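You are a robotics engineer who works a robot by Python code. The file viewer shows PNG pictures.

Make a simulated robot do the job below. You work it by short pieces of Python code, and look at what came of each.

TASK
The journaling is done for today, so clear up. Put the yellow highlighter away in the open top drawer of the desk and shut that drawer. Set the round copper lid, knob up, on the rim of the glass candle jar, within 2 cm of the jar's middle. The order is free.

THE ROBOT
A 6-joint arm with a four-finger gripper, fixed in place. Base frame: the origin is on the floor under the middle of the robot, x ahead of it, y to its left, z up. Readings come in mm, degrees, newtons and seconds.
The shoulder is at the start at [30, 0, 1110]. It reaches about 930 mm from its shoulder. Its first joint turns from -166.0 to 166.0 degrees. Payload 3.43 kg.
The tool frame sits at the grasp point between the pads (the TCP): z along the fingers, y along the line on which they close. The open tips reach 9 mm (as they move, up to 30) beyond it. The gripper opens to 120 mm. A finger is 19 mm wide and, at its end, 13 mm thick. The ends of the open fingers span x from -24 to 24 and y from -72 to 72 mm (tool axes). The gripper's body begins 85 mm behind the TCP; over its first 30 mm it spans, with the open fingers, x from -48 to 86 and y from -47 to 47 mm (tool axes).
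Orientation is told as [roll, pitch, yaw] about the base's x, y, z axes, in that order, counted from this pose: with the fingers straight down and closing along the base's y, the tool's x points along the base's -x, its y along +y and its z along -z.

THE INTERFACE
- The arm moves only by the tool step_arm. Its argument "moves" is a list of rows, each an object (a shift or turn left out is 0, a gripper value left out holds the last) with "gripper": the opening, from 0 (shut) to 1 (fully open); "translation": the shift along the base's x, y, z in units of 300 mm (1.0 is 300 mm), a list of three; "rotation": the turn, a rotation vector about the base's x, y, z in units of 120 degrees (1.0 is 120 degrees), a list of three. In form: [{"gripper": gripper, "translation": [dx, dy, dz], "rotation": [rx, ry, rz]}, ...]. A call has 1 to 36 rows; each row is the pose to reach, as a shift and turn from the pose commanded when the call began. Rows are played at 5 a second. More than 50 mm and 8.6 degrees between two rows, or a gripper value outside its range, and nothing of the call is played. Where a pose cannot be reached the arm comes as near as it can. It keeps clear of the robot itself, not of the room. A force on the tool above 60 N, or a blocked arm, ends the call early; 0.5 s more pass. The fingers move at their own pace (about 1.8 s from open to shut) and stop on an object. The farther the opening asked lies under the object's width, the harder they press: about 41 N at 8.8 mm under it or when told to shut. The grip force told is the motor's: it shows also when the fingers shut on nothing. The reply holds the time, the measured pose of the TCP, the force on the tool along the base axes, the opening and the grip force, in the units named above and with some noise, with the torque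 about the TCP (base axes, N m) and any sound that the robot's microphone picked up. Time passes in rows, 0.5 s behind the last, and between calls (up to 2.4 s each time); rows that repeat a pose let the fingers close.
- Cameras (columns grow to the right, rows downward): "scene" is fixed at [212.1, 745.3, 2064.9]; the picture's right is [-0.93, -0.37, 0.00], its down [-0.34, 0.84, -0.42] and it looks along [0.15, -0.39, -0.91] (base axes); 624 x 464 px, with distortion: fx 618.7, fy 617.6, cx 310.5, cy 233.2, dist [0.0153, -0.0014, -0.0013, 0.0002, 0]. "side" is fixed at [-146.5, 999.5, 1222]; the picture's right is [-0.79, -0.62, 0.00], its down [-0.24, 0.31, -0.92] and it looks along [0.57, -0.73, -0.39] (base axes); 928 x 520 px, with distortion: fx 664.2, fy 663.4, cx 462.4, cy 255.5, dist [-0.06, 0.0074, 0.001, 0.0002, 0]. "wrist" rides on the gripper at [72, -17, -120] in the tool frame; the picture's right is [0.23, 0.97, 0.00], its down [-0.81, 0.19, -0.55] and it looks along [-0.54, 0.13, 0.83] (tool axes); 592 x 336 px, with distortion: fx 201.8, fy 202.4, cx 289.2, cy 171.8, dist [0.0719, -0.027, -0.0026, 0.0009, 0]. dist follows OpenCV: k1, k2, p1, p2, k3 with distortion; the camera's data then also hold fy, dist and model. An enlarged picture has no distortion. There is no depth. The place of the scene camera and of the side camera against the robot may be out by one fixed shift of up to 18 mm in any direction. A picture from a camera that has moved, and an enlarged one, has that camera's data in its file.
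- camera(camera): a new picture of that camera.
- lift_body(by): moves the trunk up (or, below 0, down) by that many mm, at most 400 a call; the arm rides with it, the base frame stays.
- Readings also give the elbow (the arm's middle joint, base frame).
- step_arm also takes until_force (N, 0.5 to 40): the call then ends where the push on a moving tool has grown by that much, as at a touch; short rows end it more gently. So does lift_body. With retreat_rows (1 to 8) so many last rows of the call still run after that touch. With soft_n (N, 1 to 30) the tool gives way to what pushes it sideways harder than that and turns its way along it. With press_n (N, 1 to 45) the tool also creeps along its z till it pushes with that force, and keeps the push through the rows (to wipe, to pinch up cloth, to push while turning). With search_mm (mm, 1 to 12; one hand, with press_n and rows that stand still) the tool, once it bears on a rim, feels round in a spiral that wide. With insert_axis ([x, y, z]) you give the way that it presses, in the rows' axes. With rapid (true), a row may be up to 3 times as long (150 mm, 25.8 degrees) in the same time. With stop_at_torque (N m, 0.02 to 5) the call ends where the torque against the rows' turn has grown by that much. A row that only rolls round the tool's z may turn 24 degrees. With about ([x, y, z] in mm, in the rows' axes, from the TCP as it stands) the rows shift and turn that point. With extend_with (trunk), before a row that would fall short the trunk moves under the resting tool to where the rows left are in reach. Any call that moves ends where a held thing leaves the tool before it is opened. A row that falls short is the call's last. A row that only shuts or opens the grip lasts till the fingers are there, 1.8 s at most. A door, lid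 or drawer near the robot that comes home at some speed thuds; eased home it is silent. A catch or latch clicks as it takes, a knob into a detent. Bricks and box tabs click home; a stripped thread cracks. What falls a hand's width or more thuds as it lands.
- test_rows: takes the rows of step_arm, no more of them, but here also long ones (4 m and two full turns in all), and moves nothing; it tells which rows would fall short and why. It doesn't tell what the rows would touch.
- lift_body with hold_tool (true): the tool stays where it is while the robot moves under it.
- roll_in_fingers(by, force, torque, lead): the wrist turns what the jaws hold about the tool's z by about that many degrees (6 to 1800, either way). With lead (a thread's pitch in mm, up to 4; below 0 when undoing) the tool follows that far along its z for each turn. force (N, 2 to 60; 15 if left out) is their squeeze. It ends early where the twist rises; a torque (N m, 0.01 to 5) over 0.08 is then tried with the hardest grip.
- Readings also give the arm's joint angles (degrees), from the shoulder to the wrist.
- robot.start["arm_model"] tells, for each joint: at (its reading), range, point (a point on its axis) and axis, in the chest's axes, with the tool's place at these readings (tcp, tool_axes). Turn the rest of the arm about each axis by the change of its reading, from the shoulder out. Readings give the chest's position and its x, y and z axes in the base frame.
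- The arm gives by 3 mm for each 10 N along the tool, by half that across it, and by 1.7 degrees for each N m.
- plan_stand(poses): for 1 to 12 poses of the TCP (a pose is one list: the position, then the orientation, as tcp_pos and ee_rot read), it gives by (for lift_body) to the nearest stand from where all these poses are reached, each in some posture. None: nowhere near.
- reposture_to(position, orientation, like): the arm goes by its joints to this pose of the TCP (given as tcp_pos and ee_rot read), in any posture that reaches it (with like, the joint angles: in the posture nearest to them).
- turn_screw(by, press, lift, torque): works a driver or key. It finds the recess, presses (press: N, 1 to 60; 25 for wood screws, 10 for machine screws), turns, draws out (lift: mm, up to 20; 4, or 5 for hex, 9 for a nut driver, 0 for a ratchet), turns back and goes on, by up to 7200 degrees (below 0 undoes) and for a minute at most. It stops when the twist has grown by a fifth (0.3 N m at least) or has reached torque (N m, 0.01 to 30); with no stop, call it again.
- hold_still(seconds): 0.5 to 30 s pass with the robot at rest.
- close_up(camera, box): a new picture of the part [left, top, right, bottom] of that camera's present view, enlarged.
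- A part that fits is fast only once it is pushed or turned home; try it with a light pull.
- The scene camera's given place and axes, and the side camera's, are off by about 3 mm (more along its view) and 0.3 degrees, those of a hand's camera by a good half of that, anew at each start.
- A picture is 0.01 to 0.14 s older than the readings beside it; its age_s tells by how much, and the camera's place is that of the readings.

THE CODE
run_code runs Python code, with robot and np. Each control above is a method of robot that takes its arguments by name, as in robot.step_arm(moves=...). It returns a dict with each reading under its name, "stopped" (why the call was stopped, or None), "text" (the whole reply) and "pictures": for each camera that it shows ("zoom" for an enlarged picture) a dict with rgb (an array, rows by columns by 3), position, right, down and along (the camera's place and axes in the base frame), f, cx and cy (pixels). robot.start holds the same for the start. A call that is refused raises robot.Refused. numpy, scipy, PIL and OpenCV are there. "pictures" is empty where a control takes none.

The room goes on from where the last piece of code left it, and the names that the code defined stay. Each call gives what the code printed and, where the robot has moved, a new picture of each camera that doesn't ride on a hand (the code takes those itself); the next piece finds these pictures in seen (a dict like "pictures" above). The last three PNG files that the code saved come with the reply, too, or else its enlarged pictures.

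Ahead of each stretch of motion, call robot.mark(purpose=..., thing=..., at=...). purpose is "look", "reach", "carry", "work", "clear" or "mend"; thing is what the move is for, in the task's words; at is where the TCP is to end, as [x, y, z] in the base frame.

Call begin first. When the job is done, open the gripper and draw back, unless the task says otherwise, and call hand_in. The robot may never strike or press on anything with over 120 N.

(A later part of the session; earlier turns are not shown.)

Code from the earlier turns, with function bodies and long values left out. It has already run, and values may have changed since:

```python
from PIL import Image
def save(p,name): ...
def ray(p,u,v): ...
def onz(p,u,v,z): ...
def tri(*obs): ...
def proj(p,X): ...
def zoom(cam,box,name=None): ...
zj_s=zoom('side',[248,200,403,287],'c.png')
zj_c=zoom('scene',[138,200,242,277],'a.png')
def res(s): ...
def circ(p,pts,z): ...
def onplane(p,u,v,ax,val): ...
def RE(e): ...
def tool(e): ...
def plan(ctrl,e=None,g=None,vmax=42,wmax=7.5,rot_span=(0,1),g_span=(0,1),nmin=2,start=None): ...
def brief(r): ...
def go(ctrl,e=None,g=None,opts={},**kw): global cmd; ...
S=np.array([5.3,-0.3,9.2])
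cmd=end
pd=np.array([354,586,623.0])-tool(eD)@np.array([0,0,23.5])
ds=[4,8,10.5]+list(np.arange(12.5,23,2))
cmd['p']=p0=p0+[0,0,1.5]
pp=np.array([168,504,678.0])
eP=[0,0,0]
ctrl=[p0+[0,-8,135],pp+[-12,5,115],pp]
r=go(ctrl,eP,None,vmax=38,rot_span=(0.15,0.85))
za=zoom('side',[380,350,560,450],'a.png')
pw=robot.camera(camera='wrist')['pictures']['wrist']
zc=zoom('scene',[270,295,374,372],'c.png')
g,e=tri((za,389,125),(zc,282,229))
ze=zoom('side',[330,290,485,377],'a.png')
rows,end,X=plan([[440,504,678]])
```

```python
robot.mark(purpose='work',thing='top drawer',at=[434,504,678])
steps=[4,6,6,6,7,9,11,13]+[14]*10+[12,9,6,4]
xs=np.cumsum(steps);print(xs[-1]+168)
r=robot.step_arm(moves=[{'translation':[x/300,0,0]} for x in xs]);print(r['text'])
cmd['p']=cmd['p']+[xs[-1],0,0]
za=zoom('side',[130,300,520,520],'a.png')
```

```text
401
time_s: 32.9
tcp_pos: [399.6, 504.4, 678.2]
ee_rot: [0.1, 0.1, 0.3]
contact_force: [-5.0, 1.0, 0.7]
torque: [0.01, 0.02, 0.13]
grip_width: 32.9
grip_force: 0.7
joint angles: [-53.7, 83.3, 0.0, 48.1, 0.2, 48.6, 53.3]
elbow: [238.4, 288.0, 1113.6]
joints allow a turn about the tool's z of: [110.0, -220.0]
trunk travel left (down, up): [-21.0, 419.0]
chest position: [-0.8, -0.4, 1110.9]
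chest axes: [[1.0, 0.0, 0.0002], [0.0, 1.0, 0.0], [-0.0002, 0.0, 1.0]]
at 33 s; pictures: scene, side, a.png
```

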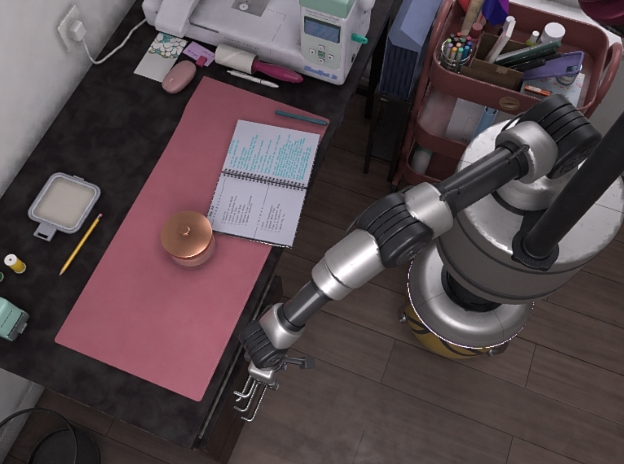

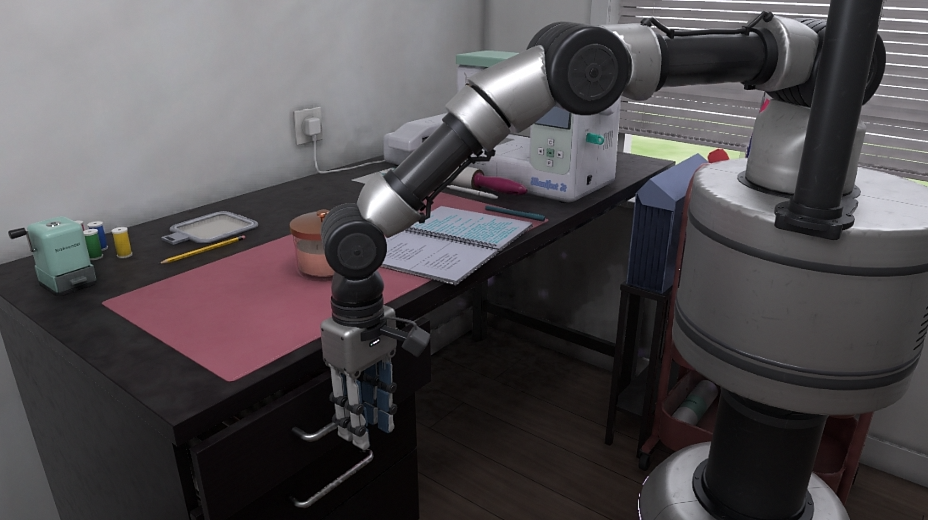

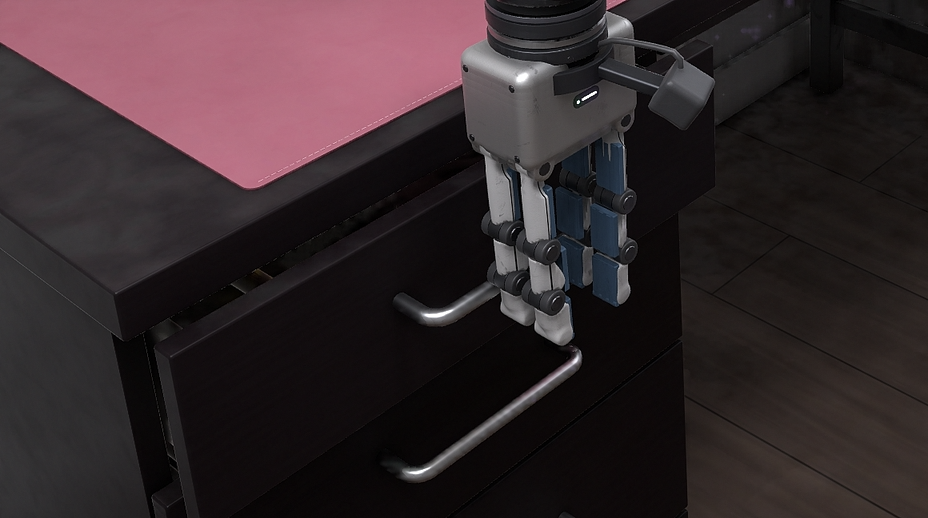

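```python
robot.mark(purpose='work',thing='top drawer',at=[434,504,678])
xs=np.cumsum([4]*6+[2.5]*9)
r=robot.step_arm(moves=[{'translation':[x/300,0,0]} for x in xs],until_force=9);print(r['text'])
cmd['p']=np.array(r['tcp_pos'],float)
za=zoom('side',[130,300,520,520])
Image.fromarray((255*(za['rgb']/255.)**0.55).astype(np.uint8)).save('a.png')
zb=zoom('side',[130,420,290,520])
Image.fromarray((255*(zb['rgb']/255.)**0.5).astype(np.uint8)).save('b.png')
```

```text
time_s: 36.2
tcp_pos: [434.7, 503.7, 678.2]
ee_rot: [0.0, 0.6, 0.5]
contact_force: [-3.3, -0.2, 0.6]
torque: [0.05, 0.02, 0.03]
grip_width: 32.9
grip_force: 0.1
joint angles: [-51.0, 90.6, 0.0, 31.8, 0.4, 58.0, 50.3]
elbow: [251.0, 277.0, 1070.9]
joints allow a turn about the tool's z of: [120.0, -220.0]
trunk travel left (down, up): [-21.0, 419.0]
chest position: [-0.8, -0.5, 1110.9]
chest axes: [[1.0, 0.0, 0.0002], [0.0, 1.0, 0.0001], [-0.0002, -0.0001, 1.0]]
heard: thud
stopped in row 14: the force on the tool changed by as much as was asked; the commanded pose now lies on the row's line, as far along as the tool got
at 36 s; pictures: scene, side, a.png, b.png
```

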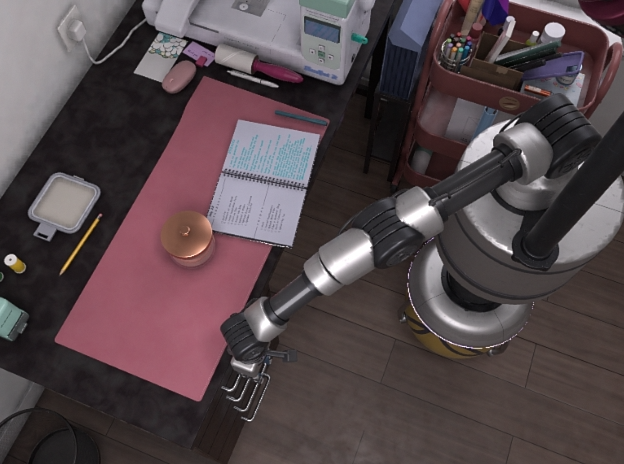

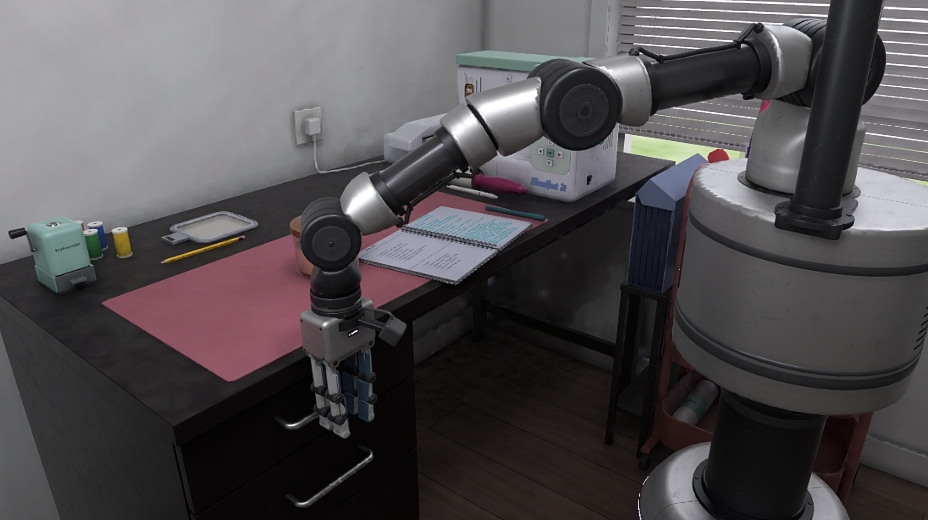

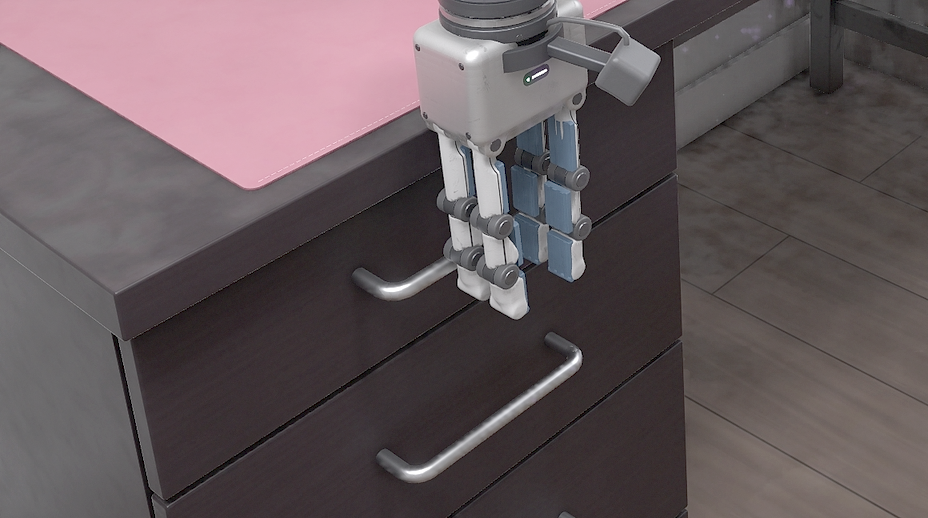

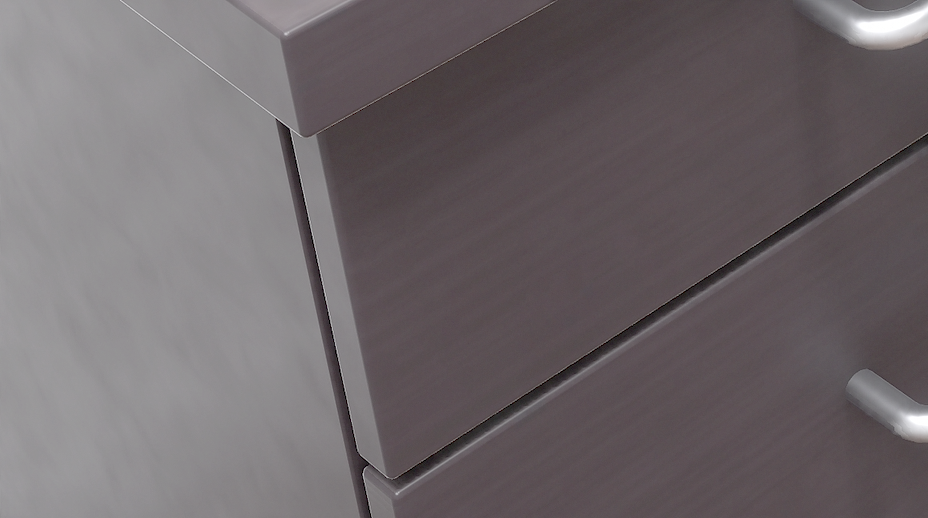

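```python
print({k:v for k,v in r.items() if k not in('pictures','text')})
p0=cmd['p'].copy();pe=np.array([330,470,830.0])
robot.mark(purpose='clear',thing='top drawer',at=pe.tolist())
r=go([p0+[-75,0,10],pe],None,1.0,vmax=32,g_span=(0.08,1))
za=zoom('side',[248,185,403,285],'a.png')
zc=zoom('scene',[138,200,242,277],'b.png')
zb=zoom('side',[130,300,520,520])
Image.fromarray((255*(zb['rgb']/255.)**0.55).astype(np.uint8)).save('c.png')
```

```text
{'stopped': "stopped in row 14: the force on the tool changed by as much as was asked; the commanded pose now lies on the row's line, as far along as the tool got", 'time_s': 36.2, 'tcp_pos': [434.7, 503.7, 678.2], 'ee_rot': [0.0, 0.6, 0.5], 'contact_force': [-3.3, -0.2, 0.6], 'torque': [0.05, 0.02, 0.03], 'grip_width': 32.9, 'grip_force': 0.1, 'joint angles': [-51.0, 90.6, 0.0, 31.8, 0.4, 58.0, 50.3], 'elbow': [251.0, 277.0, 1070.9], "joints allow a turn about the tool's z of": [120.0, -220.0], 'trunk travel left (down, up)': [-21.0, 419.0], 'chest position': [-0.8, -0.5, 1110.9], 'chest axes': [[1.0, 0.0, 0.0002], [0.0, 1.0, 0.0001], [-0.0002, -0.0001, 1.0]], 'heard': 'thud', 'stopped in row 14': "the force on the tool changed by as much as was asked; the commanded pose now lies on the row's line, as far along as the tool got"}
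10 rows
time_s: 38.7
tcp_pos: [331.4, 469.3, 831.4]
ee_rot: [0.0, 0.0, -0.2]
contact_force: [0.2, 0.2, -0.8]
torque: [-0.02, -0.02, 0.02]
grip_width: 119.5
grip_force: 0.0
joint angles: [-57.4, 53.7, 0.0, 82.9, -0.1, 43.4, 57.5]
elbow: [195.4, 259.5, 1285.1]
joints allow a turn about the tool's z of: [110.0, -230.0]
trunk travel left (down, up): [-21.0, 419.0]
chest position: [-0.7, -0.4, 1110.9]
chest axes: [[1.0, 0.0, 0.0001], [0.0, 1.0, 0.0], [-0.0001, 0.0, 1.0]]
at 39 s; pictures: scene, side, a.png, b.png, c.png
```

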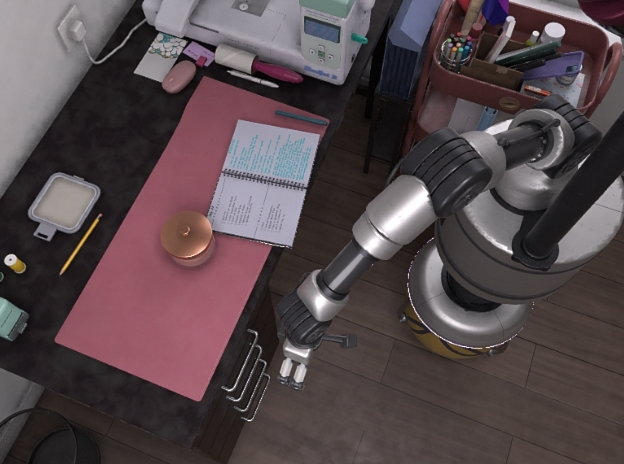

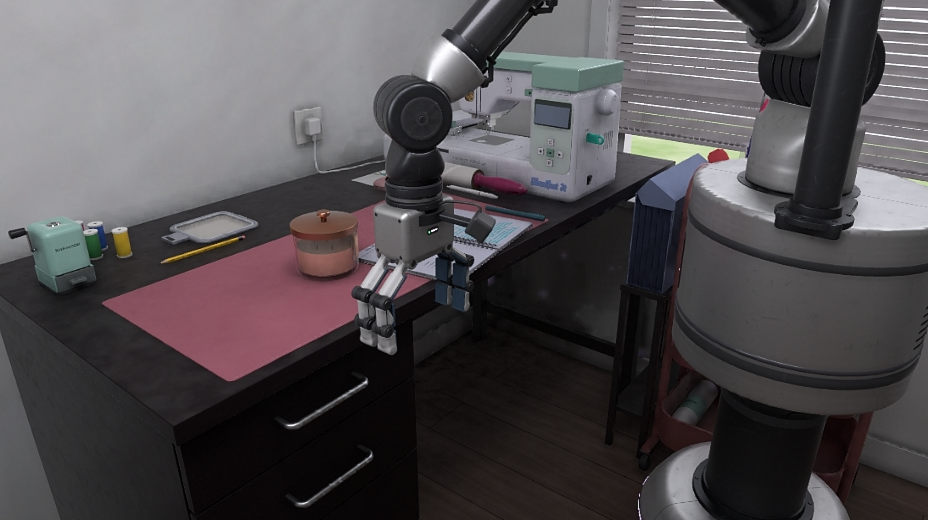

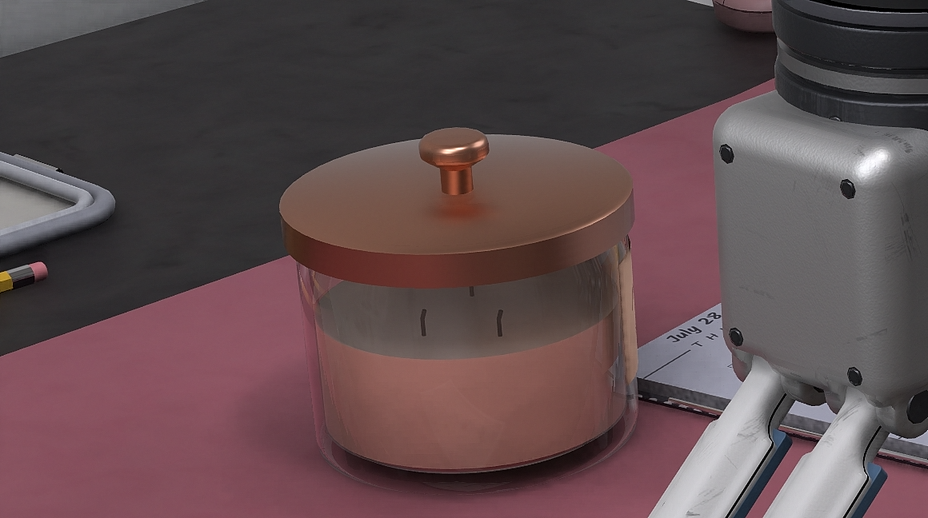

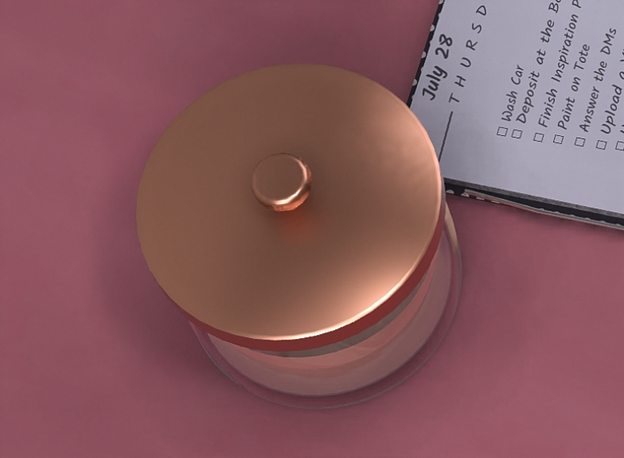

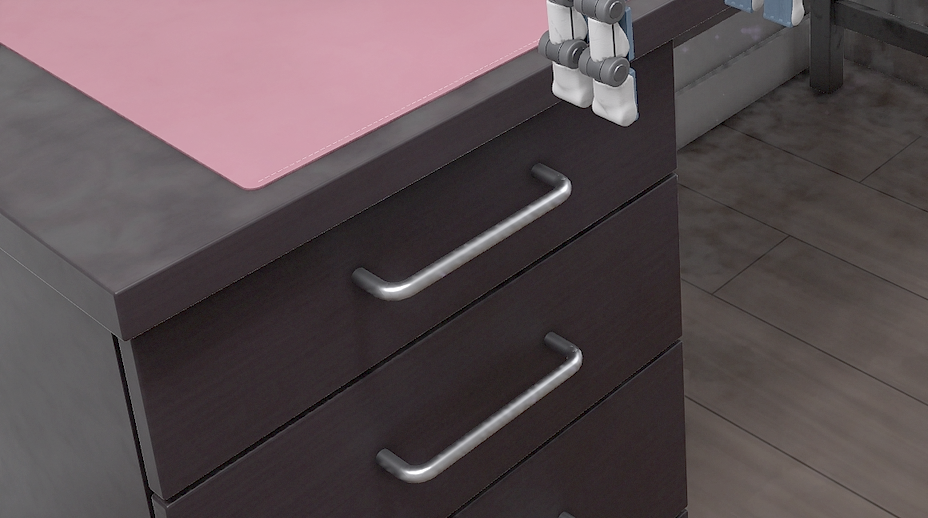

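```python
print('knob',tri((za,454,139),(zc,280,177)),'lid top',tri((za,457,194),(zc,289,202)),'rim at start',tri((zj_s,457,146),(zj_c,291,202)))
```

```text
knob (array([671.4, 324.3, 863.8]), [2.0, 2.0]) lid top (array([670.8, 325.7, 845.7]), [1.9, 1.9]) rim at start (array([671.9, 324.3, 841.4]), [2.3, 2.3])
at 39 s; pictures: none, as the robot has not moved
```

Request:
hand_in()

```text
Handed in.
```

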